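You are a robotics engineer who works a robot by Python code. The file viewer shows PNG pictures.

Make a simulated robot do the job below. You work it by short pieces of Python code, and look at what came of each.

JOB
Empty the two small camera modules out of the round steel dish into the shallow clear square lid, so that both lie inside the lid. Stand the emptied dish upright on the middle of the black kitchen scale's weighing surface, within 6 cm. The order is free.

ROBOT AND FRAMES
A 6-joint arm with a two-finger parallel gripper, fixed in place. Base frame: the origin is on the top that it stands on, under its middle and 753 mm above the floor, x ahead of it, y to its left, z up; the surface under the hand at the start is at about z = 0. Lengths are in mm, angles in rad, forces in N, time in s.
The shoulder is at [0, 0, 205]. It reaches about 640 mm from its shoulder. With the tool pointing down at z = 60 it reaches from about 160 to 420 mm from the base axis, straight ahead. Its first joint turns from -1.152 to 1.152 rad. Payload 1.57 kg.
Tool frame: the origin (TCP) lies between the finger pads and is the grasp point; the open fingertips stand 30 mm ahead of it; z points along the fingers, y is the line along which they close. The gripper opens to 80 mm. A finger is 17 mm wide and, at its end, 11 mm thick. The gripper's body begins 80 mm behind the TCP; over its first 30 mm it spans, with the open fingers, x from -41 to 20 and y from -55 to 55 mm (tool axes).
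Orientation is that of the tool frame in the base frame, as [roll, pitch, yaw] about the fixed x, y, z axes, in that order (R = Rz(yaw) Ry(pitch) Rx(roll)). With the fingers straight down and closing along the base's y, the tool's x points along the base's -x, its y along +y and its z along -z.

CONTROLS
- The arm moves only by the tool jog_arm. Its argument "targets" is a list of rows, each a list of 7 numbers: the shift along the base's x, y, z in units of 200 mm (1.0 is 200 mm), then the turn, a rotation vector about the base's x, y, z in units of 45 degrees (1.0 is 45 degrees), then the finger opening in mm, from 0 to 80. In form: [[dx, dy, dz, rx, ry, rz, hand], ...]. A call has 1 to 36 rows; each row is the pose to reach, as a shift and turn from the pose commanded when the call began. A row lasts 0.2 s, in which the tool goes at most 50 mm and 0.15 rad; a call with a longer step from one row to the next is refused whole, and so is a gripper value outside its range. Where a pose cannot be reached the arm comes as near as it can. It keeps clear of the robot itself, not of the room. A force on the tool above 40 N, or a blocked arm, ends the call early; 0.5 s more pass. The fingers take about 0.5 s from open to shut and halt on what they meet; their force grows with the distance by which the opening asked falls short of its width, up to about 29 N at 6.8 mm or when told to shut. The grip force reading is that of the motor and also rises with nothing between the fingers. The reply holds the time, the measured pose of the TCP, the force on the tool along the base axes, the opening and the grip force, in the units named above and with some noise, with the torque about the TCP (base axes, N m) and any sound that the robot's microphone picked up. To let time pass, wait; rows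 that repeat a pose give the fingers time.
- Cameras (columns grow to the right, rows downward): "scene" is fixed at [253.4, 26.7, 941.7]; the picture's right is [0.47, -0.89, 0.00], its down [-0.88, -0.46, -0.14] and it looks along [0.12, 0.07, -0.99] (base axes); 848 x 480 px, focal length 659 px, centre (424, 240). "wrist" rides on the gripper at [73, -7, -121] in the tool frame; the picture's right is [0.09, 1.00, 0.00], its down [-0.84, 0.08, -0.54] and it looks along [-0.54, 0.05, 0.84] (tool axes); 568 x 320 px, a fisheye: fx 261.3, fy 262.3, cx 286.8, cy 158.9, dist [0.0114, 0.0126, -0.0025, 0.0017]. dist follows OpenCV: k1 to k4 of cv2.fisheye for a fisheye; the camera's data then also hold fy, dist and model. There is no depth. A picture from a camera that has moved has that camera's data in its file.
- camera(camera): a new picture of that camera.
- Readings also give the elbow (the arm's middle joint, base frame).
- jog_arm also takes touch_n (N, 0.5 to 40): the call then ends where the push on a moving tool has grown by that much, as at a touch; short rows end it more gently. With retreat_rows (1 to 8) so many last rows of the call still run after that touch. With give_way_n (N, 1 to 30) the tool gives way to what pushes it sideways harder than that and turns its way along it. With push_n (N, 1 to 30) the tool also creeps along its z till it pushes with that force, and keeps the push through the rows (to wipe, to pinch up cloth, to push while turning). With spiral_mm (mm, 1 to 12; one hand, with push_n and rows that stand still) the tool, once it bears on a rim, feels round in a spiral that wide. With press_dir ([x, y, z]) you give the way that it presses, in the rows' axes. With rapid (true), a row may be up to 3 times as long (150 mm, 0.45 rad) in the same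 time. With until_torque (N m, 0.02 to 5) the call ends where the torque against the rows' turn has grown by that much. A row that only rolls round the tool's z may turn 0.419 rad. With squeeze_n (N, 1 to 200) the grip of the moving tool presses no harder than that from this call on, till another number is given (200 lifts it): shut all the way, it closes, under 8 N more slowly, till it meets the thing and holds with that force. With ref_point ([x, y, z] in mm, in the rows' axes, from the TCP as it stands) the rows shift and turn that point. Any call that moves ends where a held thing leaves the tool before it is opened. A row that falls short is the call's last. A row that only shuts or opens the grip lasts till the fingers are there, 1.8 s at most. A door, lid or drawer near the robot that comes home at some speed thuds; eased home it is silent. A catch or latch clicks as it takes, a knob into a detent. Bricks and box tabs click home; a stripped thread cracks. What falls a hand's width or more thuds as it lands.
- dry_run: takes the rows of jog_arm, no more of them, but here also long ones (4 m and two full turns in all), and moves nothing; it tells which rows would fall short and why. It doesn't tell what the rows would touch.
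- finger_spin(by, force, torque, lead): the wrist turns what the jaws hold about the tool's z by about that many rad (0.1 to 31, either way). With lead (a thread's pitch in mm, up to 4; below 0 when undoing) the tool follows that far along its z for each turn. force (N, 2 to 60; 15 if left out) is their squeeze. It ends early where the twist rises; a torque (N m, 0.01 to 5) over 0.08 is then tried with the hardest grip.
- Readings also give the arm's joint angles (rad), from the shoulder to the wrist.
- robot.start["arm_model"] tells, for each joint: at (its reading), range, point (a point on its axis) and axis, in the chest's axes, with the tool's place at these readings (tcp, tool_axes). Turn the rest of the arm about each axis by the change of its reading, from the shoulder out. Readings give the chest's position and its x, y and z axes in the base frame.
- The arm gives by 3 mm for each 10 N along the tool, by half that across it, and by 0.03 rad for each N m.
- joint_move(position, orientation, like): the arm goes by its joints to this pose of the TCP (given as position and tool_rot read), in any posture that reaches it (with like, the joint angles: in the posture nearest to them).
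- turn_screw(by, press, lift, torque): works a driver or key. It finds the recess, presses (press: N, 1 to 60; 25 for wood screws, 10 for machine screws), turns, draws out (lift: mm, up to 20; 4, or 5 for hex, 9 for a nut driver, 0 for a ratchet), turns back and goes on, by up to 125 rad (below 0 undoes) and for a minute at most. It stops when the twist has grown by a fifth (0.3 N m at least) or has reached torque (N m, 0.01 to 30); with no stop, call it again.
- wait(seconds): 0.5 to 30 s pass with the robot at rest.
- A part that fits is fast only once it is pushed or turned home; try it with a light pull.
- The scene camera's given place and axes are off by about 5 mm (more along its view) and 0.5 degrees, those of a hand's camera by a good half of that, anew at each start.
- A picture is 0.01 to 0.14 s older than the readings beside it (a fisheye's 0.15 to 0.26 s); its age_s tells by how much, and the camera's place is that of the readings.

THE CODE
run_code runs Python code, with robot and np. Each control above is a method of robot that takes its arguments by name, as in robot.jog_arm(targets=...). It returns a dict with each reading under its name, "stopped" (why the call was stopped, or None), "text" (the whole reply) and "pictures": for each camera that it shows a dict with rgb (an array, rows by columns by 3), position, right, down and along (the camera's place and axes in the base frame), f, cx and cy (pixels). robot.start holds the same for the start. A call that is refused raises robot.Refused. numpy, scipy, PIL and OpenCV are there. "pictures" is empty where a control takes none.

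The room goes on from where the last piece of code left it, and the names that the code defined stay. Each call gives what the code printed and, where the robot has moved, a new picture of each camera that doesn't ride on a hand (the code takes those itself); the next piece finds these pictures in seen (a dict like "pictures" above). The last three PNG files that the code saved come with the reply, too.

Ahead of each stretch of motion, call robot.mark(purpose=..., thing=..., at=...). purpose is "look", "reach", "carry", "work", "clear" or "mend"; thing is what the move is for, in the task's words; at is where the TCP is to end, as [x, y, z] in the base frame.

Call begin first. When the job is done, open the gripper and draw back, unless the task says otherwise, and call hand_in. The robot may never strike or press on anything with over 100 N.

Request:
begin()

```text
The code runs in /workdir/runs/start0.
clock: 0.0
position: [141.3, 179.5, 275.1]
tool_rot: [3.138, -0.002, -3.14]
wrist_force: [0.2, 0.1, 0.5]
ft_torque: [0.0, 0.0, 0.0]
finger_gap: 80.0
gripper_force: 0.1
joint angles: [-1.075, 0.073, 0.0, 1.311, 0.003, 1.756, 1.075]
elbow: [17.8, 33.5, 429.2]
chest position: [0.0, -0.6, 205.7]
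chest axes: [[1.0, 0.0, 0.0], [0.0, 1.0, 0.0], [0.0, 0.0, 1.0]]
at 0 s; pictures: scene
```

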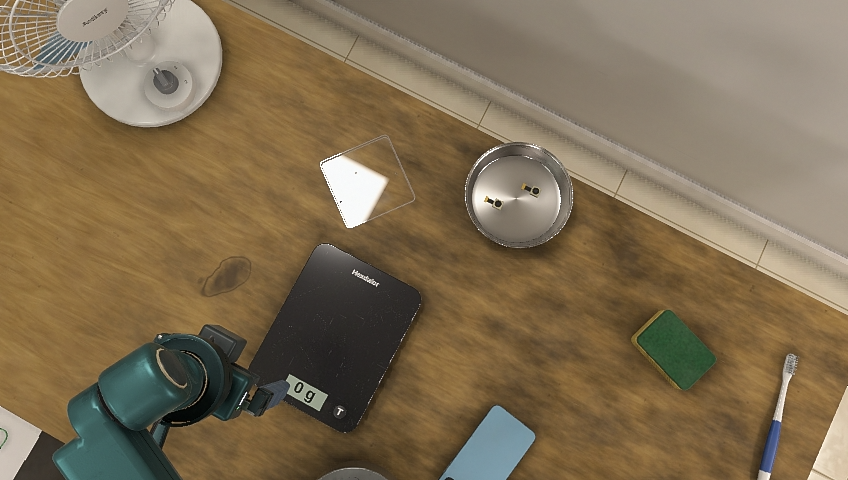

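```python
import numpy as np, cv2, json
from PIL import Image
print(robot.start.keys())
print(robot.start['text'])
print(robot.start['arm_model'])
s=robot.camera(camera='scene'); w=robot.camera(camera='wrist')
S=s['pictures']['scene']; W=w['pictures']['wrist']
print({k:v for k,v in S.items() if k!='rgb'}); print({k:v for k,v in W.items() if k!='rgb'})
Image.fromarray(S['rgb']).crop((300,110,600,270)).resize((1500,800),Image.LANCZOS).save('a.png')
Image.fromarray(W['rgb']).resize((1136,640),Image.LANCZOS).save('b.png')
```

```text
dict_keys(['stopped', 'text', 'clock', 'position', 'tool_rot', 'wrist_force', 'ft_torque', 'finger_gap', 'gripper_force', 'joint angles', 'elbow', 'chest position', 'chest axes', 'pictures', 'arm_model'])
clock: 0.0
position: [141.3, 179.5, 275.1]
tool_rot: [3.138, -0.002, -3.14]
wrist_force: [0.2, 0.1, 0.5]
ft_torque: [0.0, 0.0, 0.0]
finger_gap: 80.0
gripper_force: 0.1
joint angles: [-1.075, 0.073, 0.0, 1.311, 0.003, 1.756, 1.075]
elbow: [17.8, 33.5, 429.2]
chest position: [0.0, -0.6, 205.7]
chest axes: [[1.0, 0.0, 0.0], [0.0, 1.0, 0.0], [0.0, 0.0, 1.0]]
{'at': [-1.07547, 0.0733, 0.0, 1.31144, 0.00279, 1.75598, 1.07547], 'range': [[-1.11701, 1.11701], [-1.46608, 2.05949], [0.0, 0.0], [0.03491, 2.56563], [-2.86234, 2.86234], [-2.00713, 2.00713], [-3.00197, 3.00197]], 'point': [[0.0, 0.0, -105.0], [0.0, 0.0, 0.0], [2.4, 4.4, 67.9], [19.0, 35.2, 224.5], [45.8, 84.8, 259.0], [142.8, 179.2, 283.2], [142.7, 179.3, 224.2]], 'axis': [[0.0, 0.0, -1.0], [-0.8798, 0.4753, 0.0], [0.0, 0.0, 0.0], [-0.8798, 0.4753, 0.0], [0.4671, 0.8646, 0.1851], [-0.8801, 0.4749, 0.0027], [-0.0019, 0.0022, -1.0]], 'slides': [False, False, False, False, False, False, False], 'tcp': [142.4, 179.7, 69.2], 'tool_axes': [[-1.0, -0.0006, 0.0019], [-0.0006, 1.0, 0.0022], [-0.0019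, 0.0022, -1.0]]}
{'position': array([253.4,  26.7, 941.7]), 'right': array([ 0.4655, -0.885 ,  0.    ]), 'down': array([-0.8762, -0.4609, -0.1407]), 'along': array([ 0.1245,  0.0655, -0.9901]), 'f': 659.4, 'cx': 424.0, 'cy': 240.0, 'age_s': 0.026}
{'position': array([ 70.5, 175.2, 396.6]), 'right': array([-0.0917,  0.9958,  0.0029]), 'down': array([0.8376, 0.0755, 0.5411]), 'along': array([ 0.5386,  0.052 , -0.8409]), 'f': 261.3, 'cx': 286.8, 'cy': 158.9, 'fy': 262.3, 'dist': array([ 0.0114,  0.0126, -0.0025,  0.0017]), 'model': 'fisheye', 'age_s': 0.198}
at 0 s; pictures: a.png, b.png
```

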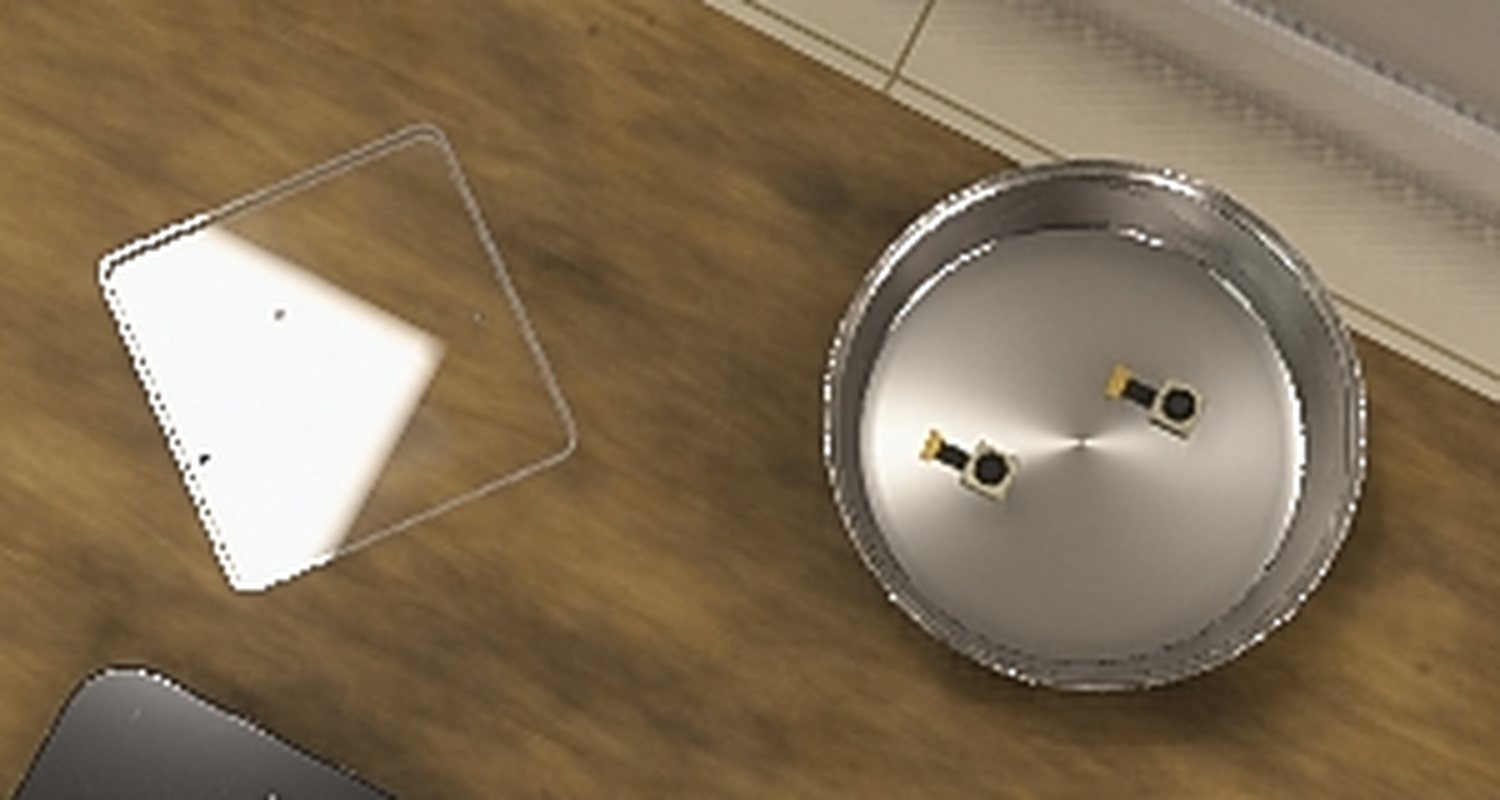

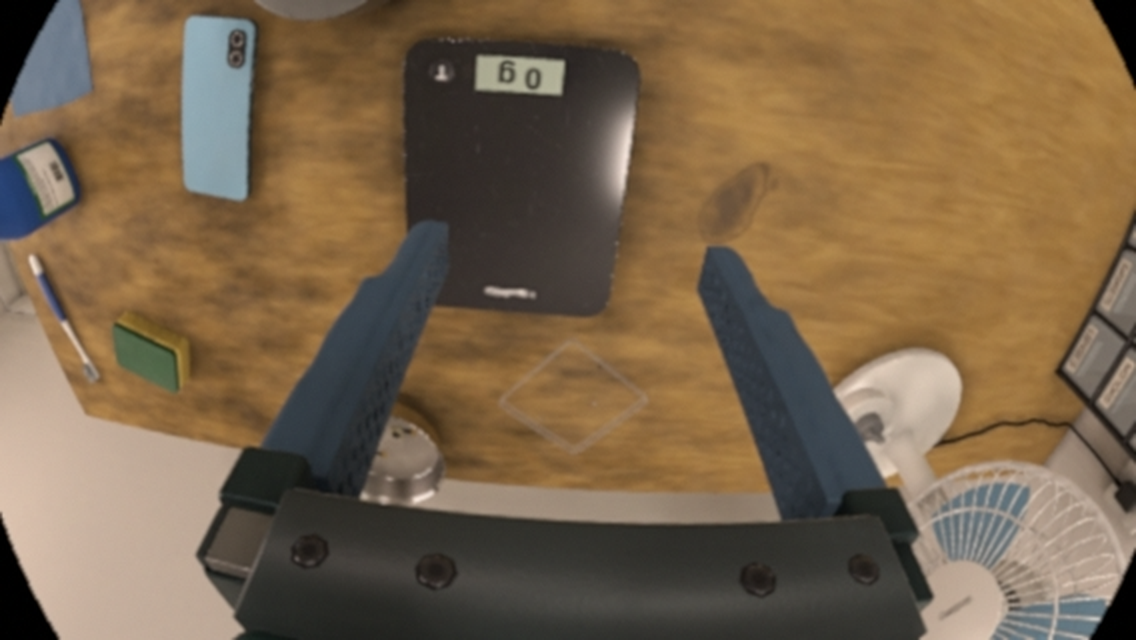

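```python
def ray(P,u,v):
    if P.get('model')=='fisheye':
        K=np.array([[P['f'],0,P['cx']],[0,P['fy'],P['cy']],[0,0,1.]])
        x,y=(u-P['cx'])/P['f'],(v-P['cy'])/P['fy']
        td=np.hypot(x,y); t=td; k=P['dist']
        for _ in range(30): t=td/(1+k[0]*t**2+k[1]*t**4+k[2]*t**6+k[3]*t**8)
        d=np.array([np.sin(t)*x/td,np.sin(t)*y/td,np.cos(t)]) if td>1e-9 else np.array([0,0,1.])
    else:
        d=np.array([(u-P['cx'])/P['f'],(v-P['cy'])/P['f'],1.])
    d=d[0]*np.array(P['right'])+d[1]*np.array(P['down'])+d[2]*np.array(P['along'])
    return np.array(P['position'],float),d/np.linalg.norm(d)
def onz(P,u,v,z):
    o,d=ray(P,u,v); return o+d*(z-o[2])/d[2]
def proj(P,X):
    X=np.asarray(X,float)-P['position']
    x,y,z=X@P['right'],X@P['down'],X@P['along']
    if P.get('model')=='fisheye':
        r=np.hypot(x,y); t=np.arctan2(r,z); k=P['dist']
        td=t*(1+k[0]*t**2+k[1]*t**4+k[2]*t**6+k[3]*t**8)
        return np.stack([P['cx']+P['f']*td*x/r,P['cy']+P['fy']*td*y/r],-1)
    return np.stack([P['cx']+P['f']*x/z,P['cy']+P['f']*y/z],-1)
def tri(obs):
    A=np.zeros((3,3));b=np.zeros(3);R=[]
    for P,u,v in obs:
        o,d=ray(P,u,v);M=np.eye(3)-np.outer(d,d);A+=M;b+=M@o;R.append((o,M))
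    X=np.linalg.solve(A,b); return X,[float(np.linalg.norm(M@(X-o))) for o,M in R]
np.set_printoptions(precision=2,suppress=True)
S0,W0=S,W
def sc(x,y): return (300+x/5-0.5,110+y/5-0.5)
for n,p in dict(l1=(100,262),l2=(432,120),l3=(582,450),l4=(245,598),m1=(990,468),m1t=(932,447),m2=(1178,405),m2t=(1118,383),dc=(1081,443)).items():
    print(n,onz(S,*sc(*p),5))
for z in (30,40,50,60):
    a=[onz(S,*sc(*p),z) for p in [(823,420),(1367,425),(1095,158),(1095,692)]]
    print(z,a)
print(tri([(S,*sc(245,592)),(W,572/2,341/2)]))
print(tri([(S,*sc(102,265)),(W,648/2,399/2)]))
print(tri([(S,*sc(432,123)),(W,576/2,453/2)]))
print(tri([(S,*sc(578,448)),(W,499/2,402/2)]))
print('T',tri([(S,339.5,411.5),(W,441/2,71/2)]))
print('logo',tri([(S,365.5,277),(W,510/2,293/2)]))
for p in [(321,240),(426,291),(352,436),(247,370)]: print(onz(S,*p,20))
Image.fromarray(S['rgb']).crop((220,220,460,460)).resize((960,960),Image.LANCZOS).save('a.png')
Image.fromarray(W['rgb']).crop((160,150,340,270)).resize((1440,960),Image.LANCZOS).save('b.png')
Image.fromarray(S['rgb']).crop((460,135,580,255)).resize((1080,1080),Image.BICUBIC).save('c.png')
```

```text
l1 [402.08 277.22   5.  ]
l2 [484.94 211.72   5.  ]
l3 [418.13 126.61   5.  ]
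l4 [334.65 192.13   5.  ]
m1 [468.37  19.69   5.  ]
m1t [466.08  37.34   5.  ]
m2 [510.35 -20.17   5.  ]
m2t [508.09  -1.85   5.  ]
dc [487.21  -0.3    5.  ]
30 [array([453. ,  67.8,  30. ]), array([523.15, -68.66,  30.  ]), array([556.95,  34.04,  30.  ]), array([419.52, -34.75,  30.  ])]
40 [array([450.82,  67.35,  40.  ]), array([520.19, -67.61,  40.  ]), array([553.62,  33.96,  40.  ]), array([417.7 , -34.08,  40.  ])]
50 [array([448.63,  66.89,  50.  ]), array([517.23, -66.56,  50.  ]), array([550.29,  33.87,  50.  ]), array([415.88, -33.41,  50.  ])]
60 [array([446.44,  66.44,  60.  ]), array([514.27, -65.52,  60.  ]), array([546.96,  33.79,  60.  ]), array([414.06, -32.73,  60.  ])]
(array([335.89, 195.07,  18.2 ]), [4.4479358462997665, 4.44793584629969])
(array([399.73, 276.25,  17.18]), [3.1245853773043852, 3.1245853773042653])
(array([481.84, 212.94,  16.78]), [3.9192941125174605, 3.9192941125174423])
(array([417.61, 130.81,  14.95]), [4.125266966827692, 4.1252669668277])
T (array([110.65,  82.89,  20.54]), [4.759988613991192, 4.75998861399122])
logo (array([286.24, 139.51,  26.54]), [4.713696354880715, 4.713696354880772])
[301.61 216.36  20.  ]
[306.94  51.72  20.  ]
[86.58 49.15 20.  ]
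[ 96.56 218.85  20.  ]
at 0 s; pictures: a.png, b.png, c.png
```

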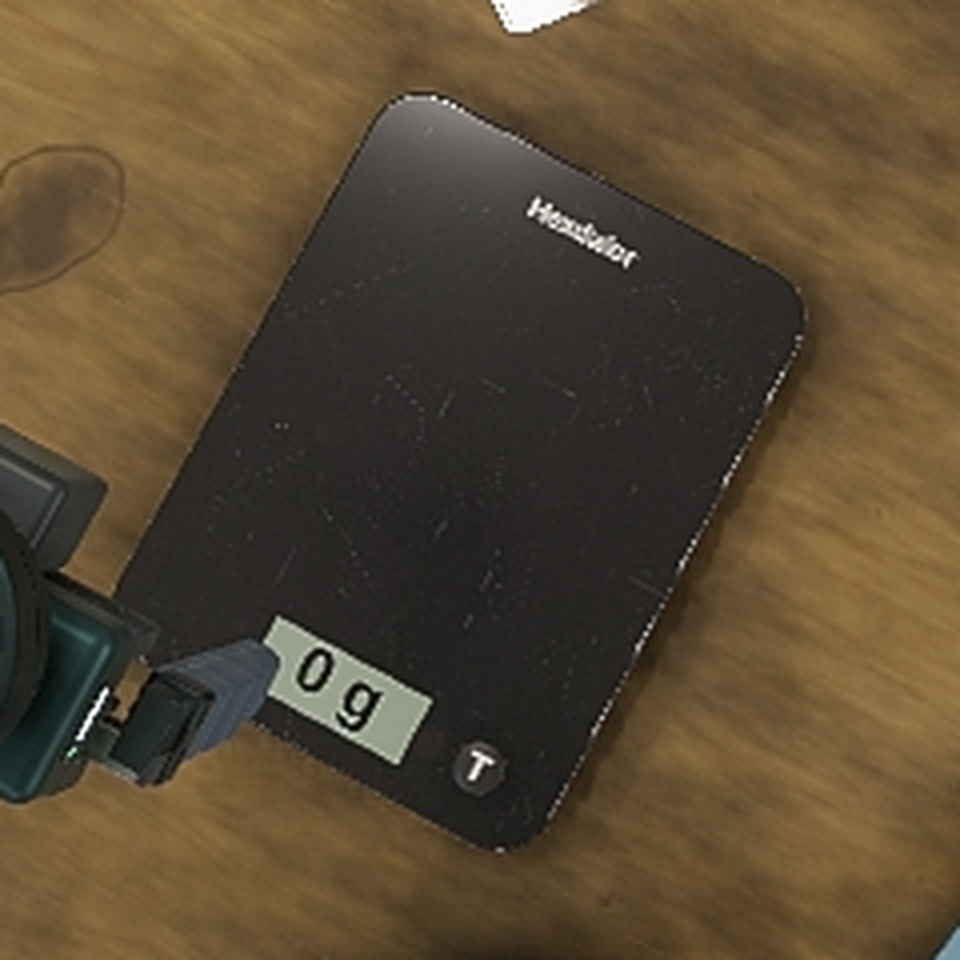

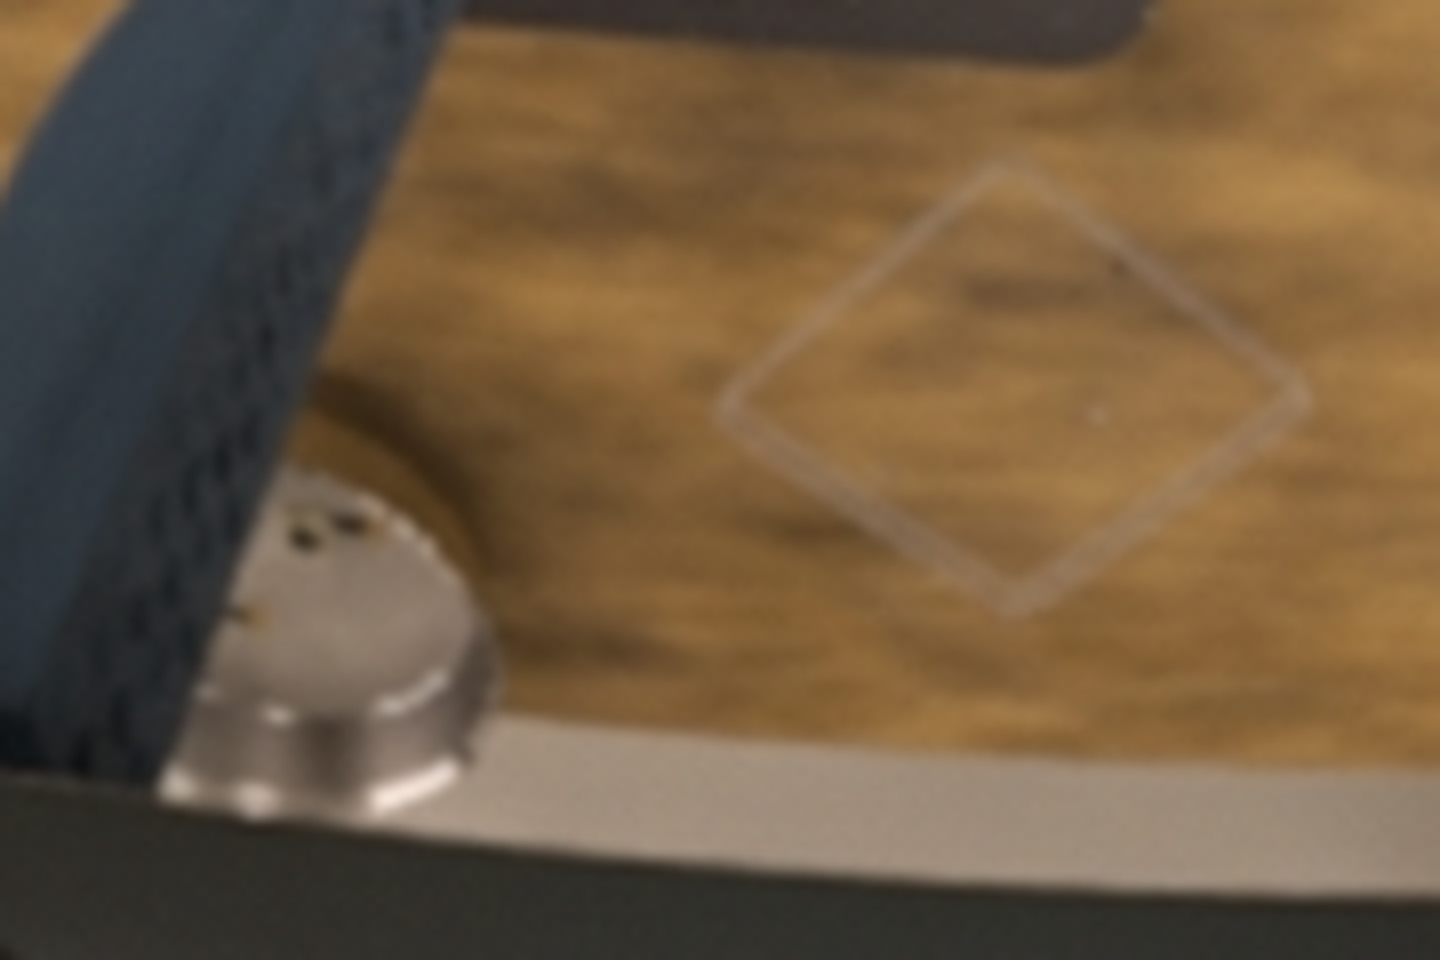

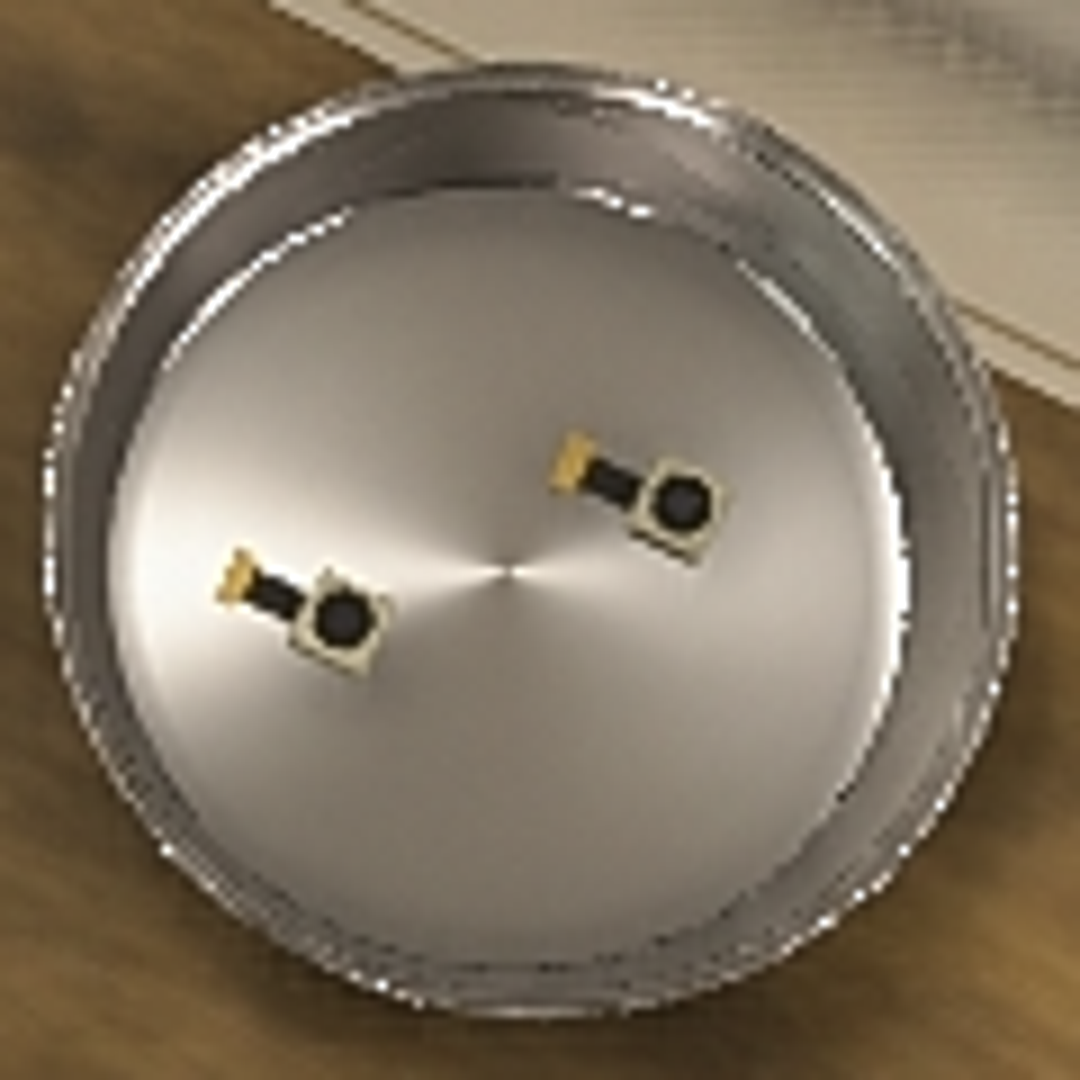

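```python
from scipy.spatial.transform import Rotation as Ro, Slerp
from scipy.optimize import least_squares
from scipy.interpolate import CubicSpline, PchipInterpolator
def c9(x,y): return (460+x/9-0.5,135+y/9-0.5)
rimS=[c9(*p) for p in [(42,540),(60,400),(150,225),(270,125),(400,72),(530,60),(660,80),(800,150),(950,305),(1020,520),(1005,670),(910,855),(760,975),(560,1022),(380,995),(165,855),(70,700)]]
def circ(pts):
    pts=np.array(pts)[:,:2];A=np.c_[2*pts,np.ones(len(pts))];c=np.linalg.lstsq(A,(pts**2).sum(1),rcond=None)[0]
    r=np.sqrt(c[2]+c[0]**2+c[1]**2);return c[:2],r,np.std(np.linalg.norm(pts-c[:2],axis=1))
for z in (25,30,35,40): print(z,circ([onz(S0,*p,z) for p in rimS]))
print(onz(S0,*c9(507,572),1))
baseS=[c9(*p) for p in [(112,560),(170,365),(265,258),(350,215),(480,192),(600,197),(800,320),(900,600),(840,790),(700,925),(520,962),(300,900),(150,730)]]
print(circ([onz(S0,*p,2) for p in baseS]))
def w8(x,y): return (160+x/8-0.5,150+y/8-0.5)
print('base far',onz(W0,*w8(280,715),2),onz(W0,*w8(420,695),2))
for z in (25,30,35,40): print(z,circ([onz(W0,*w8(*p),z) for p in [(180,790),(260,815),(380,812),(460,775),(502,680),(475,600),(425,540),(320,470)]]))
print('m1',tri([(S0,*c9(345,618)),(W0,*w8(305,537))]))

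R0=np.array([[-1,0,0],[0,1,0],[0,0,-1.]])
def ori(yaw_deg,tilt_deg=0,az_deg=0):
    # fingers down, turned by yaw, then leaned so that the fingers point toward azimuth az
    a=np.radians(az_deg); ax=np.array([np.sin(a),-np.cos(a),0])
    return Ro.from_rotvec(ax*np.radians(tilt_deg)).as_matrix()@Ro.from_euler('z',yaw_deg,degrees=True).as_matrix()@R0
cmd=dict(p=np.array(robot.start['position'],float),R=Ro.from_euler('xyz',robot.start['tool_rot']).as_matrix(),g=80.)
def row(p,R,g):
    return [*((np.array(p)-cmd['p'])/200),*(Ro.from_matrix(R@cmd['R'].T).as_rotvec()/(np.pi/4)),float(g)]
print(ori(-90,8,0))
for name,seq in dict(dish=[((400,0,120),ori(-90,8,0)),((413,0,36),ori(-90,8,0)),((413,0,36),ori(-90,0,0)),((410,0,100),ori(-90,8,0)),((205,60,100),ori(0,8,90)),((205,60,56),ori(0,8,90)),((185,115,52),ori(7)),((225,158,52),ori(7)),((400,200,90),ori(26,12,28)),((404,200,33),ori(26,12,28))]).items():
    r=robot.dry_run(targets=[row(p,R,30) for p,R in seq]); print(r['text'])
```

```text
25 (array([489.24,  -0.43]), np.float64(77.32528225862639), np.float64(0.33817113755960376))
30 (array([487.96,  -0.28]), np.float64(76.90352332844809), np.float64(0.33632663479121894))
35 (array([486.67,  -0.13]), np.float64(76.48176439826946), np.float64(0.3344821320228077))
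40 (array([485.38,   0.02]), np.float64(76.06000546809446), np.float64(0.3326376292543932))
[488.36  -0.56   1.  ]
(array([488.22,  -0.52]), np.float64(63.859635810021935), np.float64(0.4650756354521209))
base far [574.14  -3.9    2.  ] [556.23  42.67   2.  ]
25 (array([514.23,  -5.4 ]), np.float64(80.71936236776456), np.float64(0.6216933977953907))
30 (array([508.26,  -2.97]), np.float64(79.63325684612948), np.float64(0.6133283090198407))
35 (array([502.29,  -0.54]), np.float64(78.54715132449472), np.float64(0.6049632202443441))
40 (array([496.32,   1.89]), np.float64(77.46104580286294), np.float64(0.5965981314688601))
m1 (array([465.2 ,  22.49,  26.07]), [3.446579466076415, 3.44657946607641])
[[-0.    0.99  0.14]
 [ 1.    0.    0.  ]
 [-0.    0.14 -0.99]]
every row is in reach
at 0 s; pictures: scene
```

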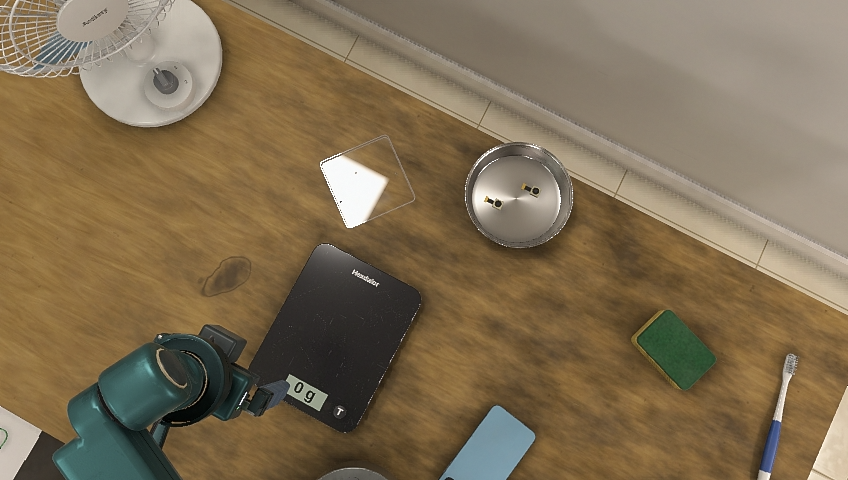

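```python
def plan(wps,vmax=44,wmax=0.135,nmin=3,ramp=0.3):
    """smooth rows through waypoints (p,R,g), from the commanded pose"""
    P=[cmd['p']]+[np.array(w[0],float) for w in wps]; Rs=[cmd['R']]+[w[1] for w in wps]; G=[cmd['g']]+[w[2] for w in wps]
    d=[max(np.linalg.norm(P[i+1]-P[i])/vmax,Ro.from_matrix(Rs[i+1]@Rs[i].T).magnitude()/wmax,1e-3) for i in range(len(wps))]
    s=np.r_[0,np.cumsum(d)]
    fp=PchipInterpolator(s,np.array(P)) if len(P)>2 else (lambda u: np.array([P[0]+(P[1]-P[0])*x/s[-1] for x in u]))
    rv=np.array([Ro.from_matrix(R@cmd['R'].T).as_rotvec() for R in Rs])
    fr=PchipInterpolator(s,rv) if len(P)>2 else (lambda u: np.array([rv[1]*x/s[-1] for x in u]))
    for n in range(max(nmin,int(s[-1])),37):
        t=np.linspace(0,1,401); a=min(0.5,max(ramp*0+2.5/n,0.12))
        v=np.minimum(1,np.minimum(t/a,(1-t)/a)); c=np.cumsum(v); c=(c-c[0])/(c[-1]-c[0])
        u=np.interp(np.arange(n+1)/n,t,c)*s[-1]
        pp=fp(u); rr=Ro.from_rotvec(fr(u))
        if np.linalg.norm(np.diff(pp,axis=0),axis=1).max()<=vmax and (rr[1:]*rr[:-1].inv()).magnitude().max()<=wmax: break
    g=np.interp(u,s,G)
    return [row(pp[i],rr[i].as_matrix()@cmd['R'],g[i]) for i in range(1,n+1)]
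def brief(r):
    print({k:r[k] for k in ('stopped','clock','position','tool_rot','wrist_force','ft_torque','finger_gap','gripper_force','joint angles') if k in r})
def go(wps,vmax=44,wmax=0.135,nmin=3,check=True,**kw):
    rows=plan(wps,vmax,wmax,nmin)
    if check:
        t=robot.dry_run(targets=rows)['text']
        if 'every row is in reach' not in t: raise RuntimeError(t)
    r=robot.jog_arm(targets=rows,**kw)
    if r['stopped']:
        cmd.update(p=np.array(r['position'],float),R=Ro.from_euler('xyz',r['tool_rot']).as_matrix(),g=wps[-1][2])
    else: cmd.update(p=np.array(wps[-1][0],float),R=wps[-1][1],g=wps[-1][2])
    print(len(rows),'rows'); print(r['text']); return r
def pic(name,fn=None,k=2):
    P=robot.camera(camera=name)['pictures'][name]
    if fn: Image.fromarray(P['rgb']).resize((P['rgb'].shape[1]*k,P['rgb'].shape[0]*k),Image.BICUBIC).save(fn)
    return P
robot.mark(purpose='reach',thing='round steel dish',at=[396,0,125])
r=go([((396,0,125),ori(-90,12,0),40)])
W1=pic('wrist','b.png',3); print({k:v for k,v in W1.items() if k!='rgb'})
```

```text
15 rows
clock: 3.8
position: [398.2, -3.2, 125.0]
tool_rot: [2.936, 0.002, 1.571]
wrist_force: [-0.5, -0.6, 0.5]
ft_torque: [0.01, 0.0, -0.01]
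finger_gap: 38.9
gripper_force: 0.1
joint angles: [-0.112, 0.672, 0.0, 1.204, -0.028, 1.059, 1.693]
elbow: [160.5, 18.3, 366.4]
joints allow a turn about the tool's z of: [1.222, -4.712]
chest position: [0.0, -0.6, 205.7]
chest axes: [[1.0, 0.0, 0.0], [0.0, 1.0, 0.0], [0.0, 0.0, 1.0]]
{'position': array([365.6,  73. , 241.4]), 'right': array([0.97, 0.09, 0.2 ]), 'down': array([-0.03, -0.84,  0.55]), 'along': array([ 0.22, -0.54, -0.81]), 'f': 261.3, 'cx': 286.8, 'cy': 158.9, 'fy': 262.3, 'dist': array([ 0.01,  0.01, -0.  ,  0.  ]), 'model': 'fisheye', 'age_s': 0.182}
at 4 s; pictures: scene, b.png
```

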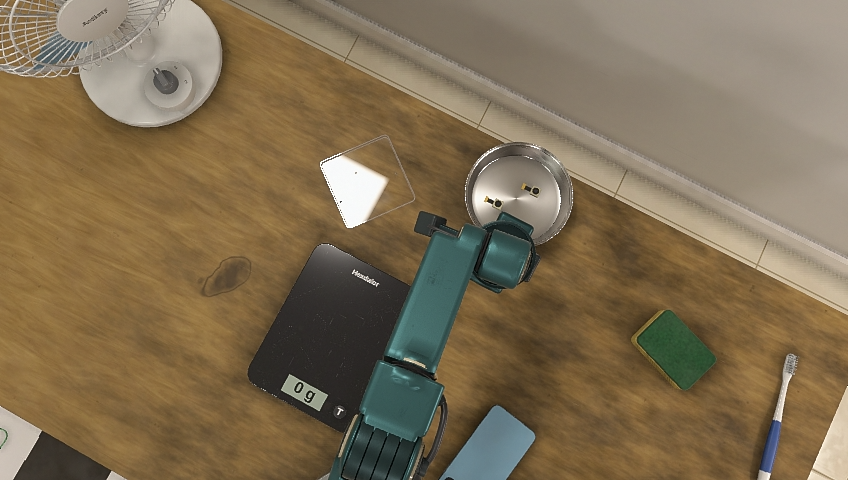

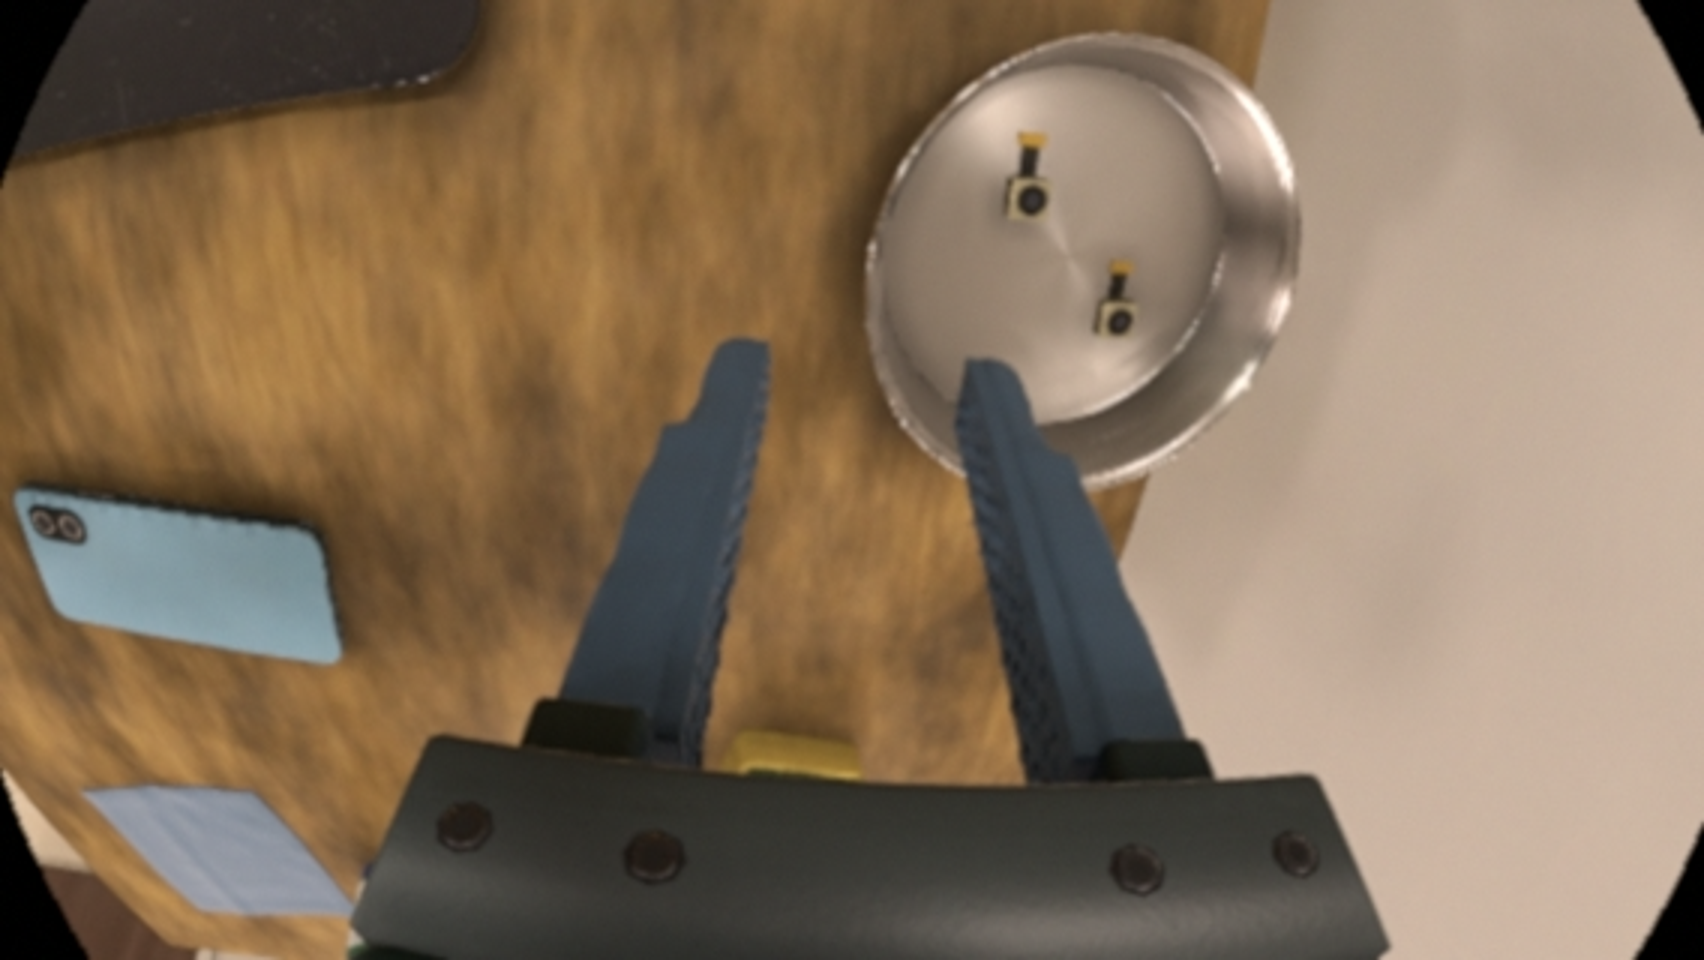

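```python
def w3(x,y): return (x/3-0.5,y/3-0.5)
def w2(x,y): return (x/2-0.5,y/2-0.5)
print('m1 W0W1',tri([(W1,*w3(1032,200)),(W0,*w8(305,537))]))
print('m1 S W1',tri([(W1,*w3(1032,200)),(S0,*c9(345,618))]))
print('m2 S W1',tri([(W1,*w3(1120,321)),(S0,*c9(683,503))]))
print('t1',tri([(W1,*w3(1032,140)),(S0,*c9(237,576))]),tri([(W1,*w3(1032,140)),(W0,*w8(378,527))]))
print('t2',tri([(W1,*w3(1121,267)),(S0,*c9(572,461))]),tri([(W1,*w3(1121,267)),(W0,*w8(255,615))]))
rimW1=[w3(*p) for p in [(866,270),(880,210),(920,135),(980,77),(1050,42),(1120,32),(1190,47),(1255,100),(1292,170),(1301,240),(1287,315),(1250,385),(1200,440),(1140,478),(935,460),(900,420),(875,355)]]
rimW0=[w8(*p) for p in [(180,790),(260,815),(380,812),(460,775),(502,680),(475,600),(425,540),(320,470)]]
for z in (25,30,35,40,45,50): print(z,circ([onz(W1,*p,z) for p in rimW1]),circ([onz(W0,*p,z) for p in rimW0]))
baseW1=[w3(*p) for p in [(1020,72),(1100,66),(1165,92),(1210,150),(1225,220),(1215,285),(1180,350),(1125,398),(1070,418),(930,385),(895,330)]]
for z in (0,5,10,15,20): print(z,circ([onz(W1,*p,z) for p in baseW1]))
# ortho views on the table for texture matching
def ortho(P,z,x0,x1,y0,y1,res=1.0):
    xs=np.arange(x1,x0,-res);ys=np.arange(y1,y0,-res)
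    X,Y=np.meshgrid(xs,ys,indexing='ij');uv=proj(P,np.stack([X,Y,np.full_like(X,z)],-1)).astype(np.float32)
    return cv2.remap(P['rgb'],uv[...,0],uv[...,1],cv2.INTER_CUBIC)
o=[ortho(P,0,50,600,-250,350) for P in (S0,W0,W1)]
Image.fromarray(np.hstack(o)).save('a.png')
```

```text
m1 W0W1 (array([467.52,  26.13,  25.76]), [0.8041329153464949, 0.8041329153464958])
m1 S W1 (array([468.07,  22.44,  18.92]), [4.122934496086914, 4.122934496086965])
m2 S W1 (array([509.74, -16.67,  19.03]), [4.191709954103188, 4.1917099541032625])
t1 (array([465.71,  40.91,  18.23]), [3.9664426256363394, 3.9664426256363257]) (array([467.45,  44.09,  19.2 ]), [0.2509188670171785, 0.25091886701719324])
t2 (array([508.21,   1.77,  15.01]), [3.795585479876975, 3.795585479876986]) (array([506.63,   5.26,  21.05]), [1.222977590354145, 1.2229775903541928])
25 (array([501.82,  -0.08]), np.float64(82.80270992959287), np.float64(0.5688806280783774)) (array([514.23,  -5.4 ]), np.float64(80.71936236776456), np.float64(0.6216933977953907))
30 (array([498.67,   1.61]), np.float64(80.88952347096006), np.float64(0.5557364361172199)) (array([508.26,  -2.97]), np.float64(79.63325684612948), np.float64(0.6133283090198407))
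35 (array([495.52,   3.29]), np.float64(78.97633701232527), np.float64(0.5425922441560868)) (array([502.29,  -0.54]), np.float64(78.54715132449472), np.float64(0.6049632202443441))
40 (array([492.37,   4.98]), np.float64(77.0631505536961), np.float64(0.5294480521949441)) (array([496.32,   1.89]), np.float64(77.46104580286294), np.float64(0.5965981314688601))
45 (array([489.23,   6.67]), np.float64(75.14996409506321), np.float64(0.516303860233783)) (array([490.35,   4.32]), np.float64(76.37494028123027), np.float64(0.5882330426933804))
50 (array([486.08,   8.36]), np.float64(73.23677763643146), np.float64(0.5031596682726526)) (array([484.38,   6.75]), np.float64(75.28883475959866), np.float64(0.5798679539178685))
0 (array([498.24,   2.34]), np.float64(67.97423192296027), np.float64(0.36626042948210885))
5 (array([495.49,   3.8 ]), np.float64(66.56631494029402), np.float64(0.3586742565433487))
10 (array([492.75,   5.27]), np.float64(65.15839795763068), np.float64(0.3510880836046304))
15 (array([490.  ,   6.73]), np.float64(63.75048097497013), np.float64(0.34350191066588187))
20 (array([487.25,   8.19]), np.float64(62.34256399230536), np.float64(0.3359157377271157))
at 4 s; pictures: a.png
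```

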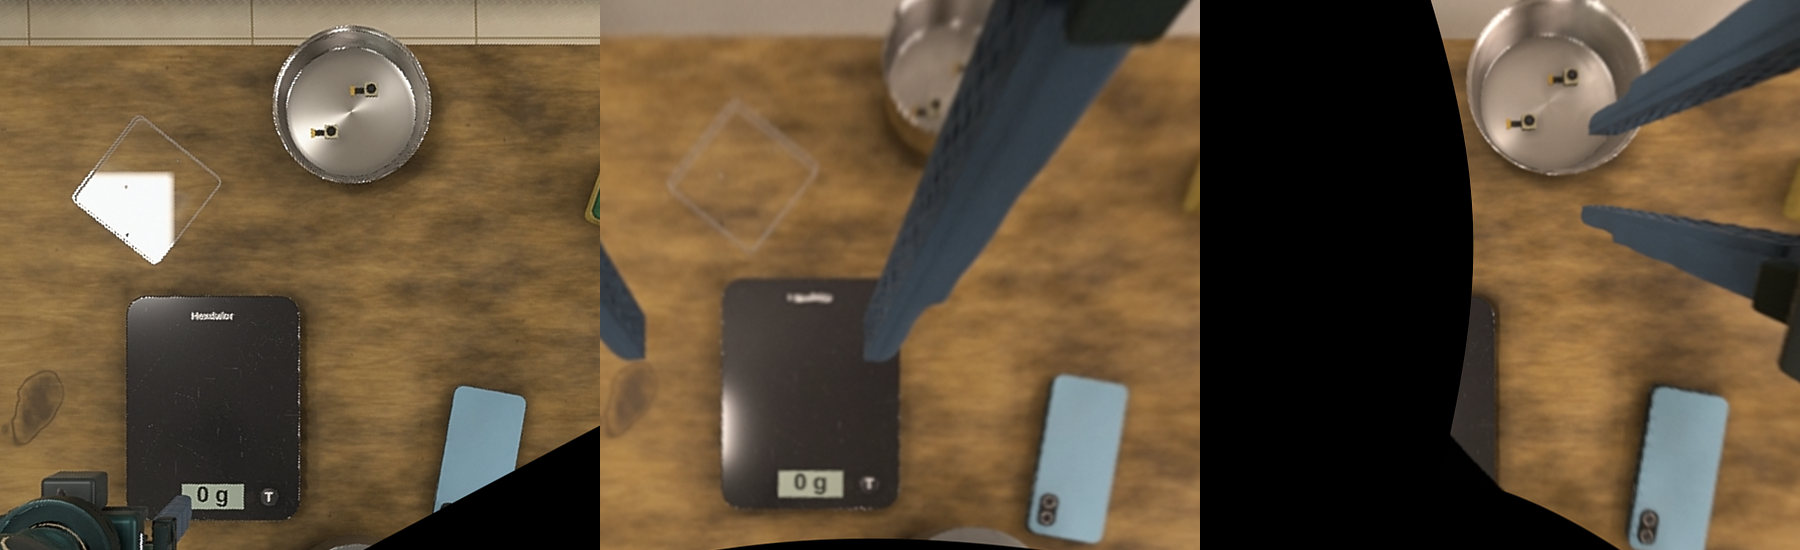

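```python
def match(PA,PB,cents,half=22,srch=16,z=0):
    out=[]
    for x,y in cents:
        a=ortho(PA,z,x-half-srch-1,x+half+srch,y-half-srch-1,y+half+srch); b=ortho(PB,z,x-half-1,x+half,y-half-1,y+half)
        def wood(im):
            f=im.astype(float); return ((f[...,0]>f[...,2]*1.3)&(f[...,0]>55)&(f[...,0]>f[...,1]*1.12)).mean()
        if wood(a[srch-8:-srch+8,srch-8:-srch+8])<0.985 or wood(b)<0.985: continue
        def pre(im):
            g=cv2.cvtColor(im,cv2.COLOR_RGB2GRAY).astype(np.float32); return cv2.GaussianBlur(g,(0,0),1.2)
        m=cv2.matchTemplate(pre(a),pre(b),cv2.TM_CCOEFF_NORMED); i,j=np.unravel_index(m.argmax(),m.shape)
        if m.max()<0.93 or min(i,j)==0 or max(i,j)==m.shape[0]-1: continue
        di=0.5*(m[i-1,j]-m[i+1,j])/(m[i-1,j]-2*m[i,j]+m[i+1,j]); dj=0.5*(m[i,j-1]-m[i,j+1])/(m[i,j-1]-2*m[i,j]+m[i,j+1])
        xa,ya=x-(i+di-srch),y-(j+dj-srch)
        out.append((proj(PA,[xa,ya,z]),proj(PB,[x,y,z]),(x,y,xa-x,ya-y,m.max())))
    return out
grid=[(x,y) for x in range(60,540,30) for y in range(-300,560,30)]
M0=match(S0,W0,grid); M1=match(S0,W1,grid); print(len(M0),len(M1))
def adj(P,e):
    Q=dict(P); C=np.array([P['right'],P['down'],P['along']]).T
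    Q['position']=np.array(P['position'])+C@e[:3]; C2=C@Ro.from_rotvec(np.radians(e[3:6])).as_matrix()
    Q['right'],Q['down'],Q['along']=C2.T; return Q
sets=[(W0,M0),(W1,M1)]
def res(e):
    Sx=adj(S0,e[:6]); r=[]
    for Wk,M in sets:
        Wx=adj(Wk,e[6:12])
        for a,b,_ in M: r+=list((onz(Sx,*a,e[12])-onz(Wx,*b,e[12]))[:2]/1.0)
    return np.r_[r,e[:3]/[4,4,8],e[3:6]/0.4,e[6:9]/2,e[9:12]/0.25,e[12]/1.5]
f=least_squares(res,np.zeros(13),loss='soft_l1'); E=f.x; print(E,np.std(f.fun[:-13]),np.sqrt(np.diag(np.linalg.inv(f.jac.T@f.jac))))
Sa,W0a,W1a=adj(S0,E[:6]),adj(W0,E[6:12]),adj(W1,E[6:12])
for z in (38,40,42,44,46): print(z,circ([onz(W1a,*p,z) for p in rimW1])[:2],circ([onz(W0a,*p,z) for p in rimW0])[:2],circ([onz(Sa,*p,z) for p in rimS])[:2])
for z in (10,13,15,18): print(z,circ([onz(W1a,*p,z) for p in baseW1])[:2],circ([onz(Sa,*p,z) for p in baseS])[:2])
print('m1',tri([(W1a,*w3(1032,200)),(Sa,*c9(345,618)),(W0a,*w8(305,537))]))
print('m2',tri([(W1a,*w3(1120,321)),(Sa,*c9(683,503))]))
print('t1',tri([(W1a,*w3(1032,140)),(Sa,*c9(237,576)),(W0a,*w8(378,527))]))
print('t2',tri([(W1a,*w3(1121,267)),(Sa,*c9(572,461)),(W0a,*w8(255,615))]))
for a,b in [((245,592),(572,341)),((102,265),(648,399)),((432,123),(576,453)),((578,448),(499,402))]: print('lid',tri([(Sa,*sc(*a)),(W0a,*w2(*b))]))
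print('T',tri([(Sa,339.2,411.5),(W0a,*w2(441,71))])); print('logo',tri([(Sa,365,277.5),(W0a,*w2(510,293))]))
Image.fromarray(np.hstack([ortho(P,20,60,340,20,260,0.4) for P in (adj(seen['scene'],E[:6]),W0a)])).save('a.png')
```

```text
142 40
[ 0.08 -5.91  3.81  0.14 -0.2   0.18 -0.92 -0.85  1.54  0.01  0.23  0.11
  1.22] 0.38365637209375175 [2.21 3.27 2.4  0.2  0.13 0.22 0.89 1.09 1.61 0.07 0.13 0.19 1.71]
38 (array([493.27,   4.73]), np.float64(77.41779034317847)) (array([495.65,   3.35]), np.float64(77.0186211688729)) (array([491.14,   6.47]), np.float64(75.98007885049677))
40 (array([491.99,   5.4 ]), np.float64(76.64935843284363)) (array([493.27,   4.31]), np.float64(76.58695266418133)) (array([490.63,   6.52]), np.float64(75.81137620607277))
42 (array([490.72,   6.08]), np.float64(75.88092652250806)) (array([490.89,   5.27]), np.float64(76.15528415949288)) (array([490.11,   6.57]), np.float64(75.64267356164831))
44 (array([489.45,   6.75]), np.float64(75.11249461216977)) (array([488.5 ,   6.22]), np.float64(75.72361565480333)) (array([489.6 ,   6.62]), np.float64(75.47397091722148))
46 (array([488.18,   7.43]), np.float64(74.34406270183395)) (array([486.12,   7.18]), np.float64(75.29194715011276)) (array([489.08,   6.67]), np.float64(75.30526827280062))
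10 (array([492.61,   5.64]), np.float64(64.82237242215376)) (array([491.5 ,   6.33]), np.float64(63.119075912192784))
13 (array([490.94,   6.52]), np.float64(63.97500457539542)) (array([490.75,   6.41]), np.float64(62.915193579829804))
15 (array([489.83,   7.11]), np.float64(63.410092677559)) (array([490.25,   6.46]), np.float64(62.77927202491584))
18 (array([488.16,   7.98]), np.float64(62.56272483079925)) (array([489.5 ,   6.53]), np.float64(62.575389692548754))
m1 (array([470.1 ,  25.73,  20.58]), [0.3547125135708486, 0.2705760096182942, 0.49774795618720874])
m2 (array([511.83, -13.05,  19.86]), [0.1367672302561139, 0.13676723025613924])
t1 (array([469.78,  43.98,  14.29]), [0.21630034216718397, 0.18956967404606145, 0.034874442969335145])
t2 (array([510.58,   4.59,  15.  ]), [0.4207769185780118, 0.823732809088012, 1.1457327402959394])
lid (array([342.4 , 199.5 ,   7.38]), [0.4028430826974712, 0.4028430826975253])
lid (array([407.96, 282.22,   5.46]), [0.2219120949352304, 0.22191209493513486])
lid (array([489.66, 217.17,   7.44]), [0.222915968295244, 0.22291596829523716])
lid (array([423.71, 134.06,   6.64]), [0.1276747282171181, 0.12767472821708992])
T (array([113.36,  87.08,  20.91]), [0.3905857129211708, 0.3905857129211654])
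logo (array([290.29, 143.15,  19.22]), [0.23247570050743588, 0.23247570050741764])
at 4 s; pictures: a.png
```

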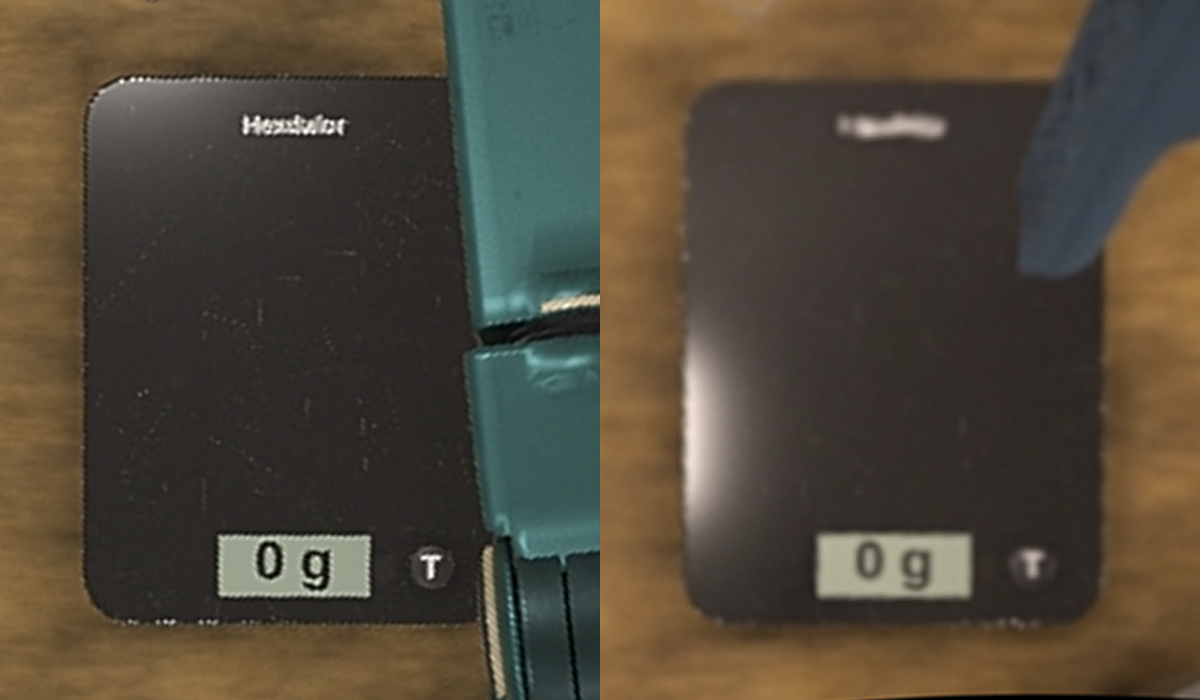

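```python
rr=robot.camera(camera='wrist'); print(rr['text']); Wn=rr['pictures']['wrist']; print(Wn['position'])
pm=np.array(r['position']); Rm=Ro.from_euler('xyz',r['tool_rot']).as_matrix()
def overlay(P,pts,box,k,fn,lines=()):
    im=np.array(Image.fromarray(P['rgb']).crop(box).resize(((box[2]-box[0])*k,(box[3]-box[1])*k),Image.BICUBIC))
    for X,c in pts:
        u=(proj(P,X)+0.5-np.array(box[:2]))*k; cv2.circle(im,tuple(int(round(v)) for v in u),3,c,-1)
    Image.fromarray(im).save(fn)
pts=[]
for sgn in (-1,1):
    for z in (0,10,20,30):
        for x,c in ((-8.5,(0,255,0)),(0,(255,255,0)),(8.5,(255,0,0))):
            pts.append((pm+Rm@[x,sgn*19.45,z],c))
    pts.append((pm+Rm@[8.5,sgn*30.45,30],(255,0,255)))
overlay(W1a,pts,(200,90,380,200),8,'b.png')
```

```text
taken
[365.6  73.  241.4]
at 4 s; pictures: b.png
```

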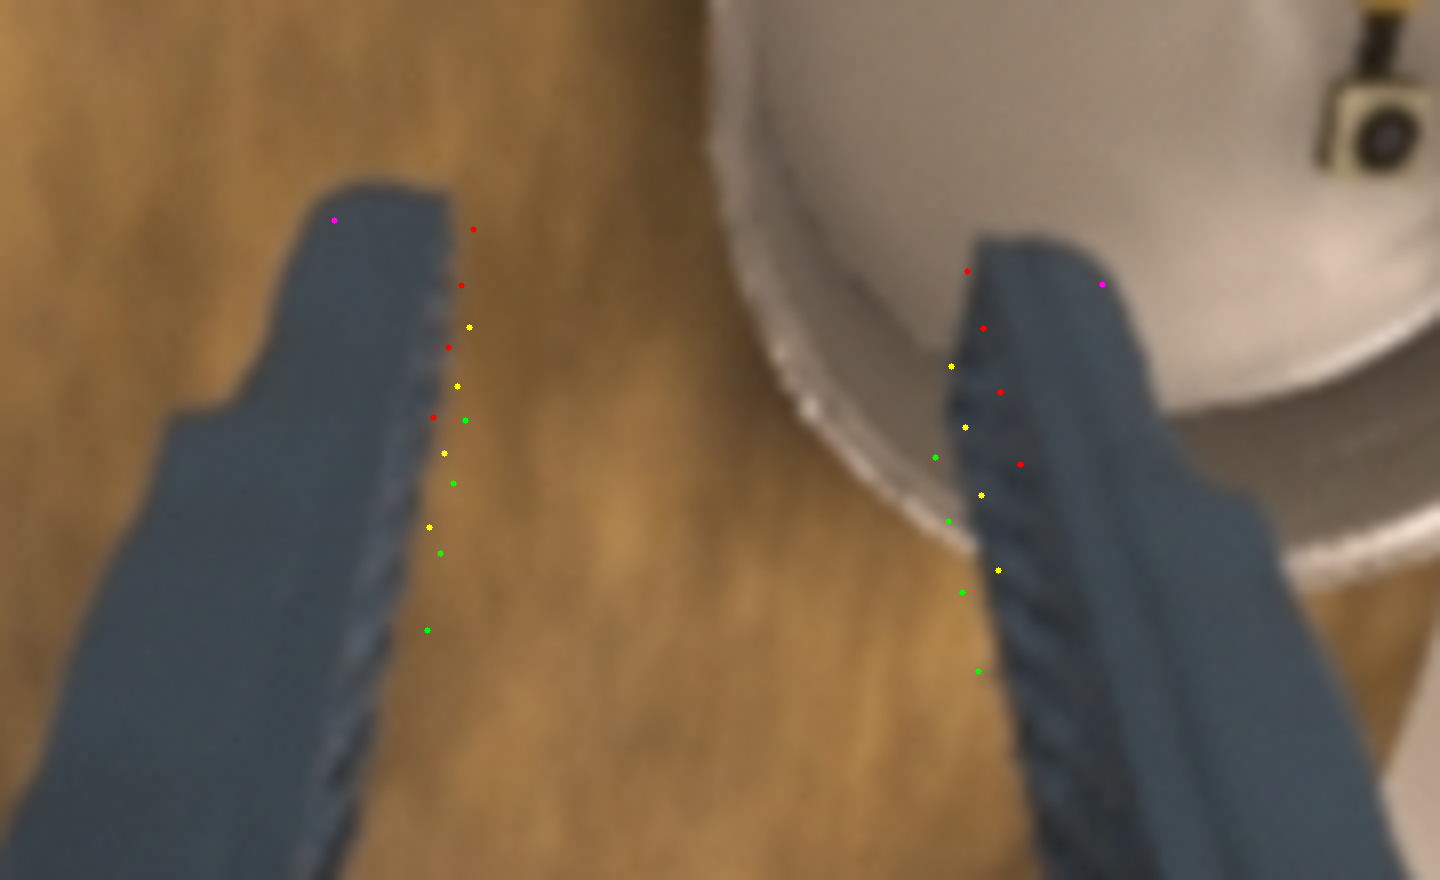

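```python
cmd['p']=cmd['p']+np.array([1.6,-2.0,0])   # bookkeeping: the commanded pose lies nearer to the measured one
robot.mark(purpose='reach',thing='round steel dish',at=[414,5,48.5])
r=go([((414.2,5,48.5),ori(-90,21,0),26)],vmax=22)
W2=pic('wrist','b.png',3); r2=r
W2a=adj(W2,E[6:12])
th=np.linspace(0,2*np.pi,48,endpoint=False)
pts=[((490.2+75.6*np.cos(t),6.4+75.6*np.sin(t),42.5),(255,0,0)) for t in th]+[((490.2+63.3*np.cos(t),6.4+63.3*np.sin(t),14.5),(0,255,0)) for t in th]
overlay(W2a,pts,(0,0,568,320),3,'b.png')
```

```text
6 rows
clock: 5.4
position: [413.4, 8.2, 46.2]
tool_rot: [2.779, 0.001, 1.567]
wrist_force: [0.1, -0.1, -1.1]
ft_torque: [-0.04, 0.01, -0.03]
finger_gap: 26.3
gripper_force: 0.1
joint angles: [-0.143, 0.754, 0.0, 1.546, -0.113, 0.485, 1.805]
elbow: [171.2, 23.0, 354.9]
joints allow a turn about the tool's z of: [1.222, -4.712]
chest position: [0.0, -0.6, 205.7]
chest axes: [[1.0, 0.0, 0.0], [0.0, 1.0, 0.0], [0.0, 0.0, 1.0]]
at 5 s; pictures: scene, b.png
```

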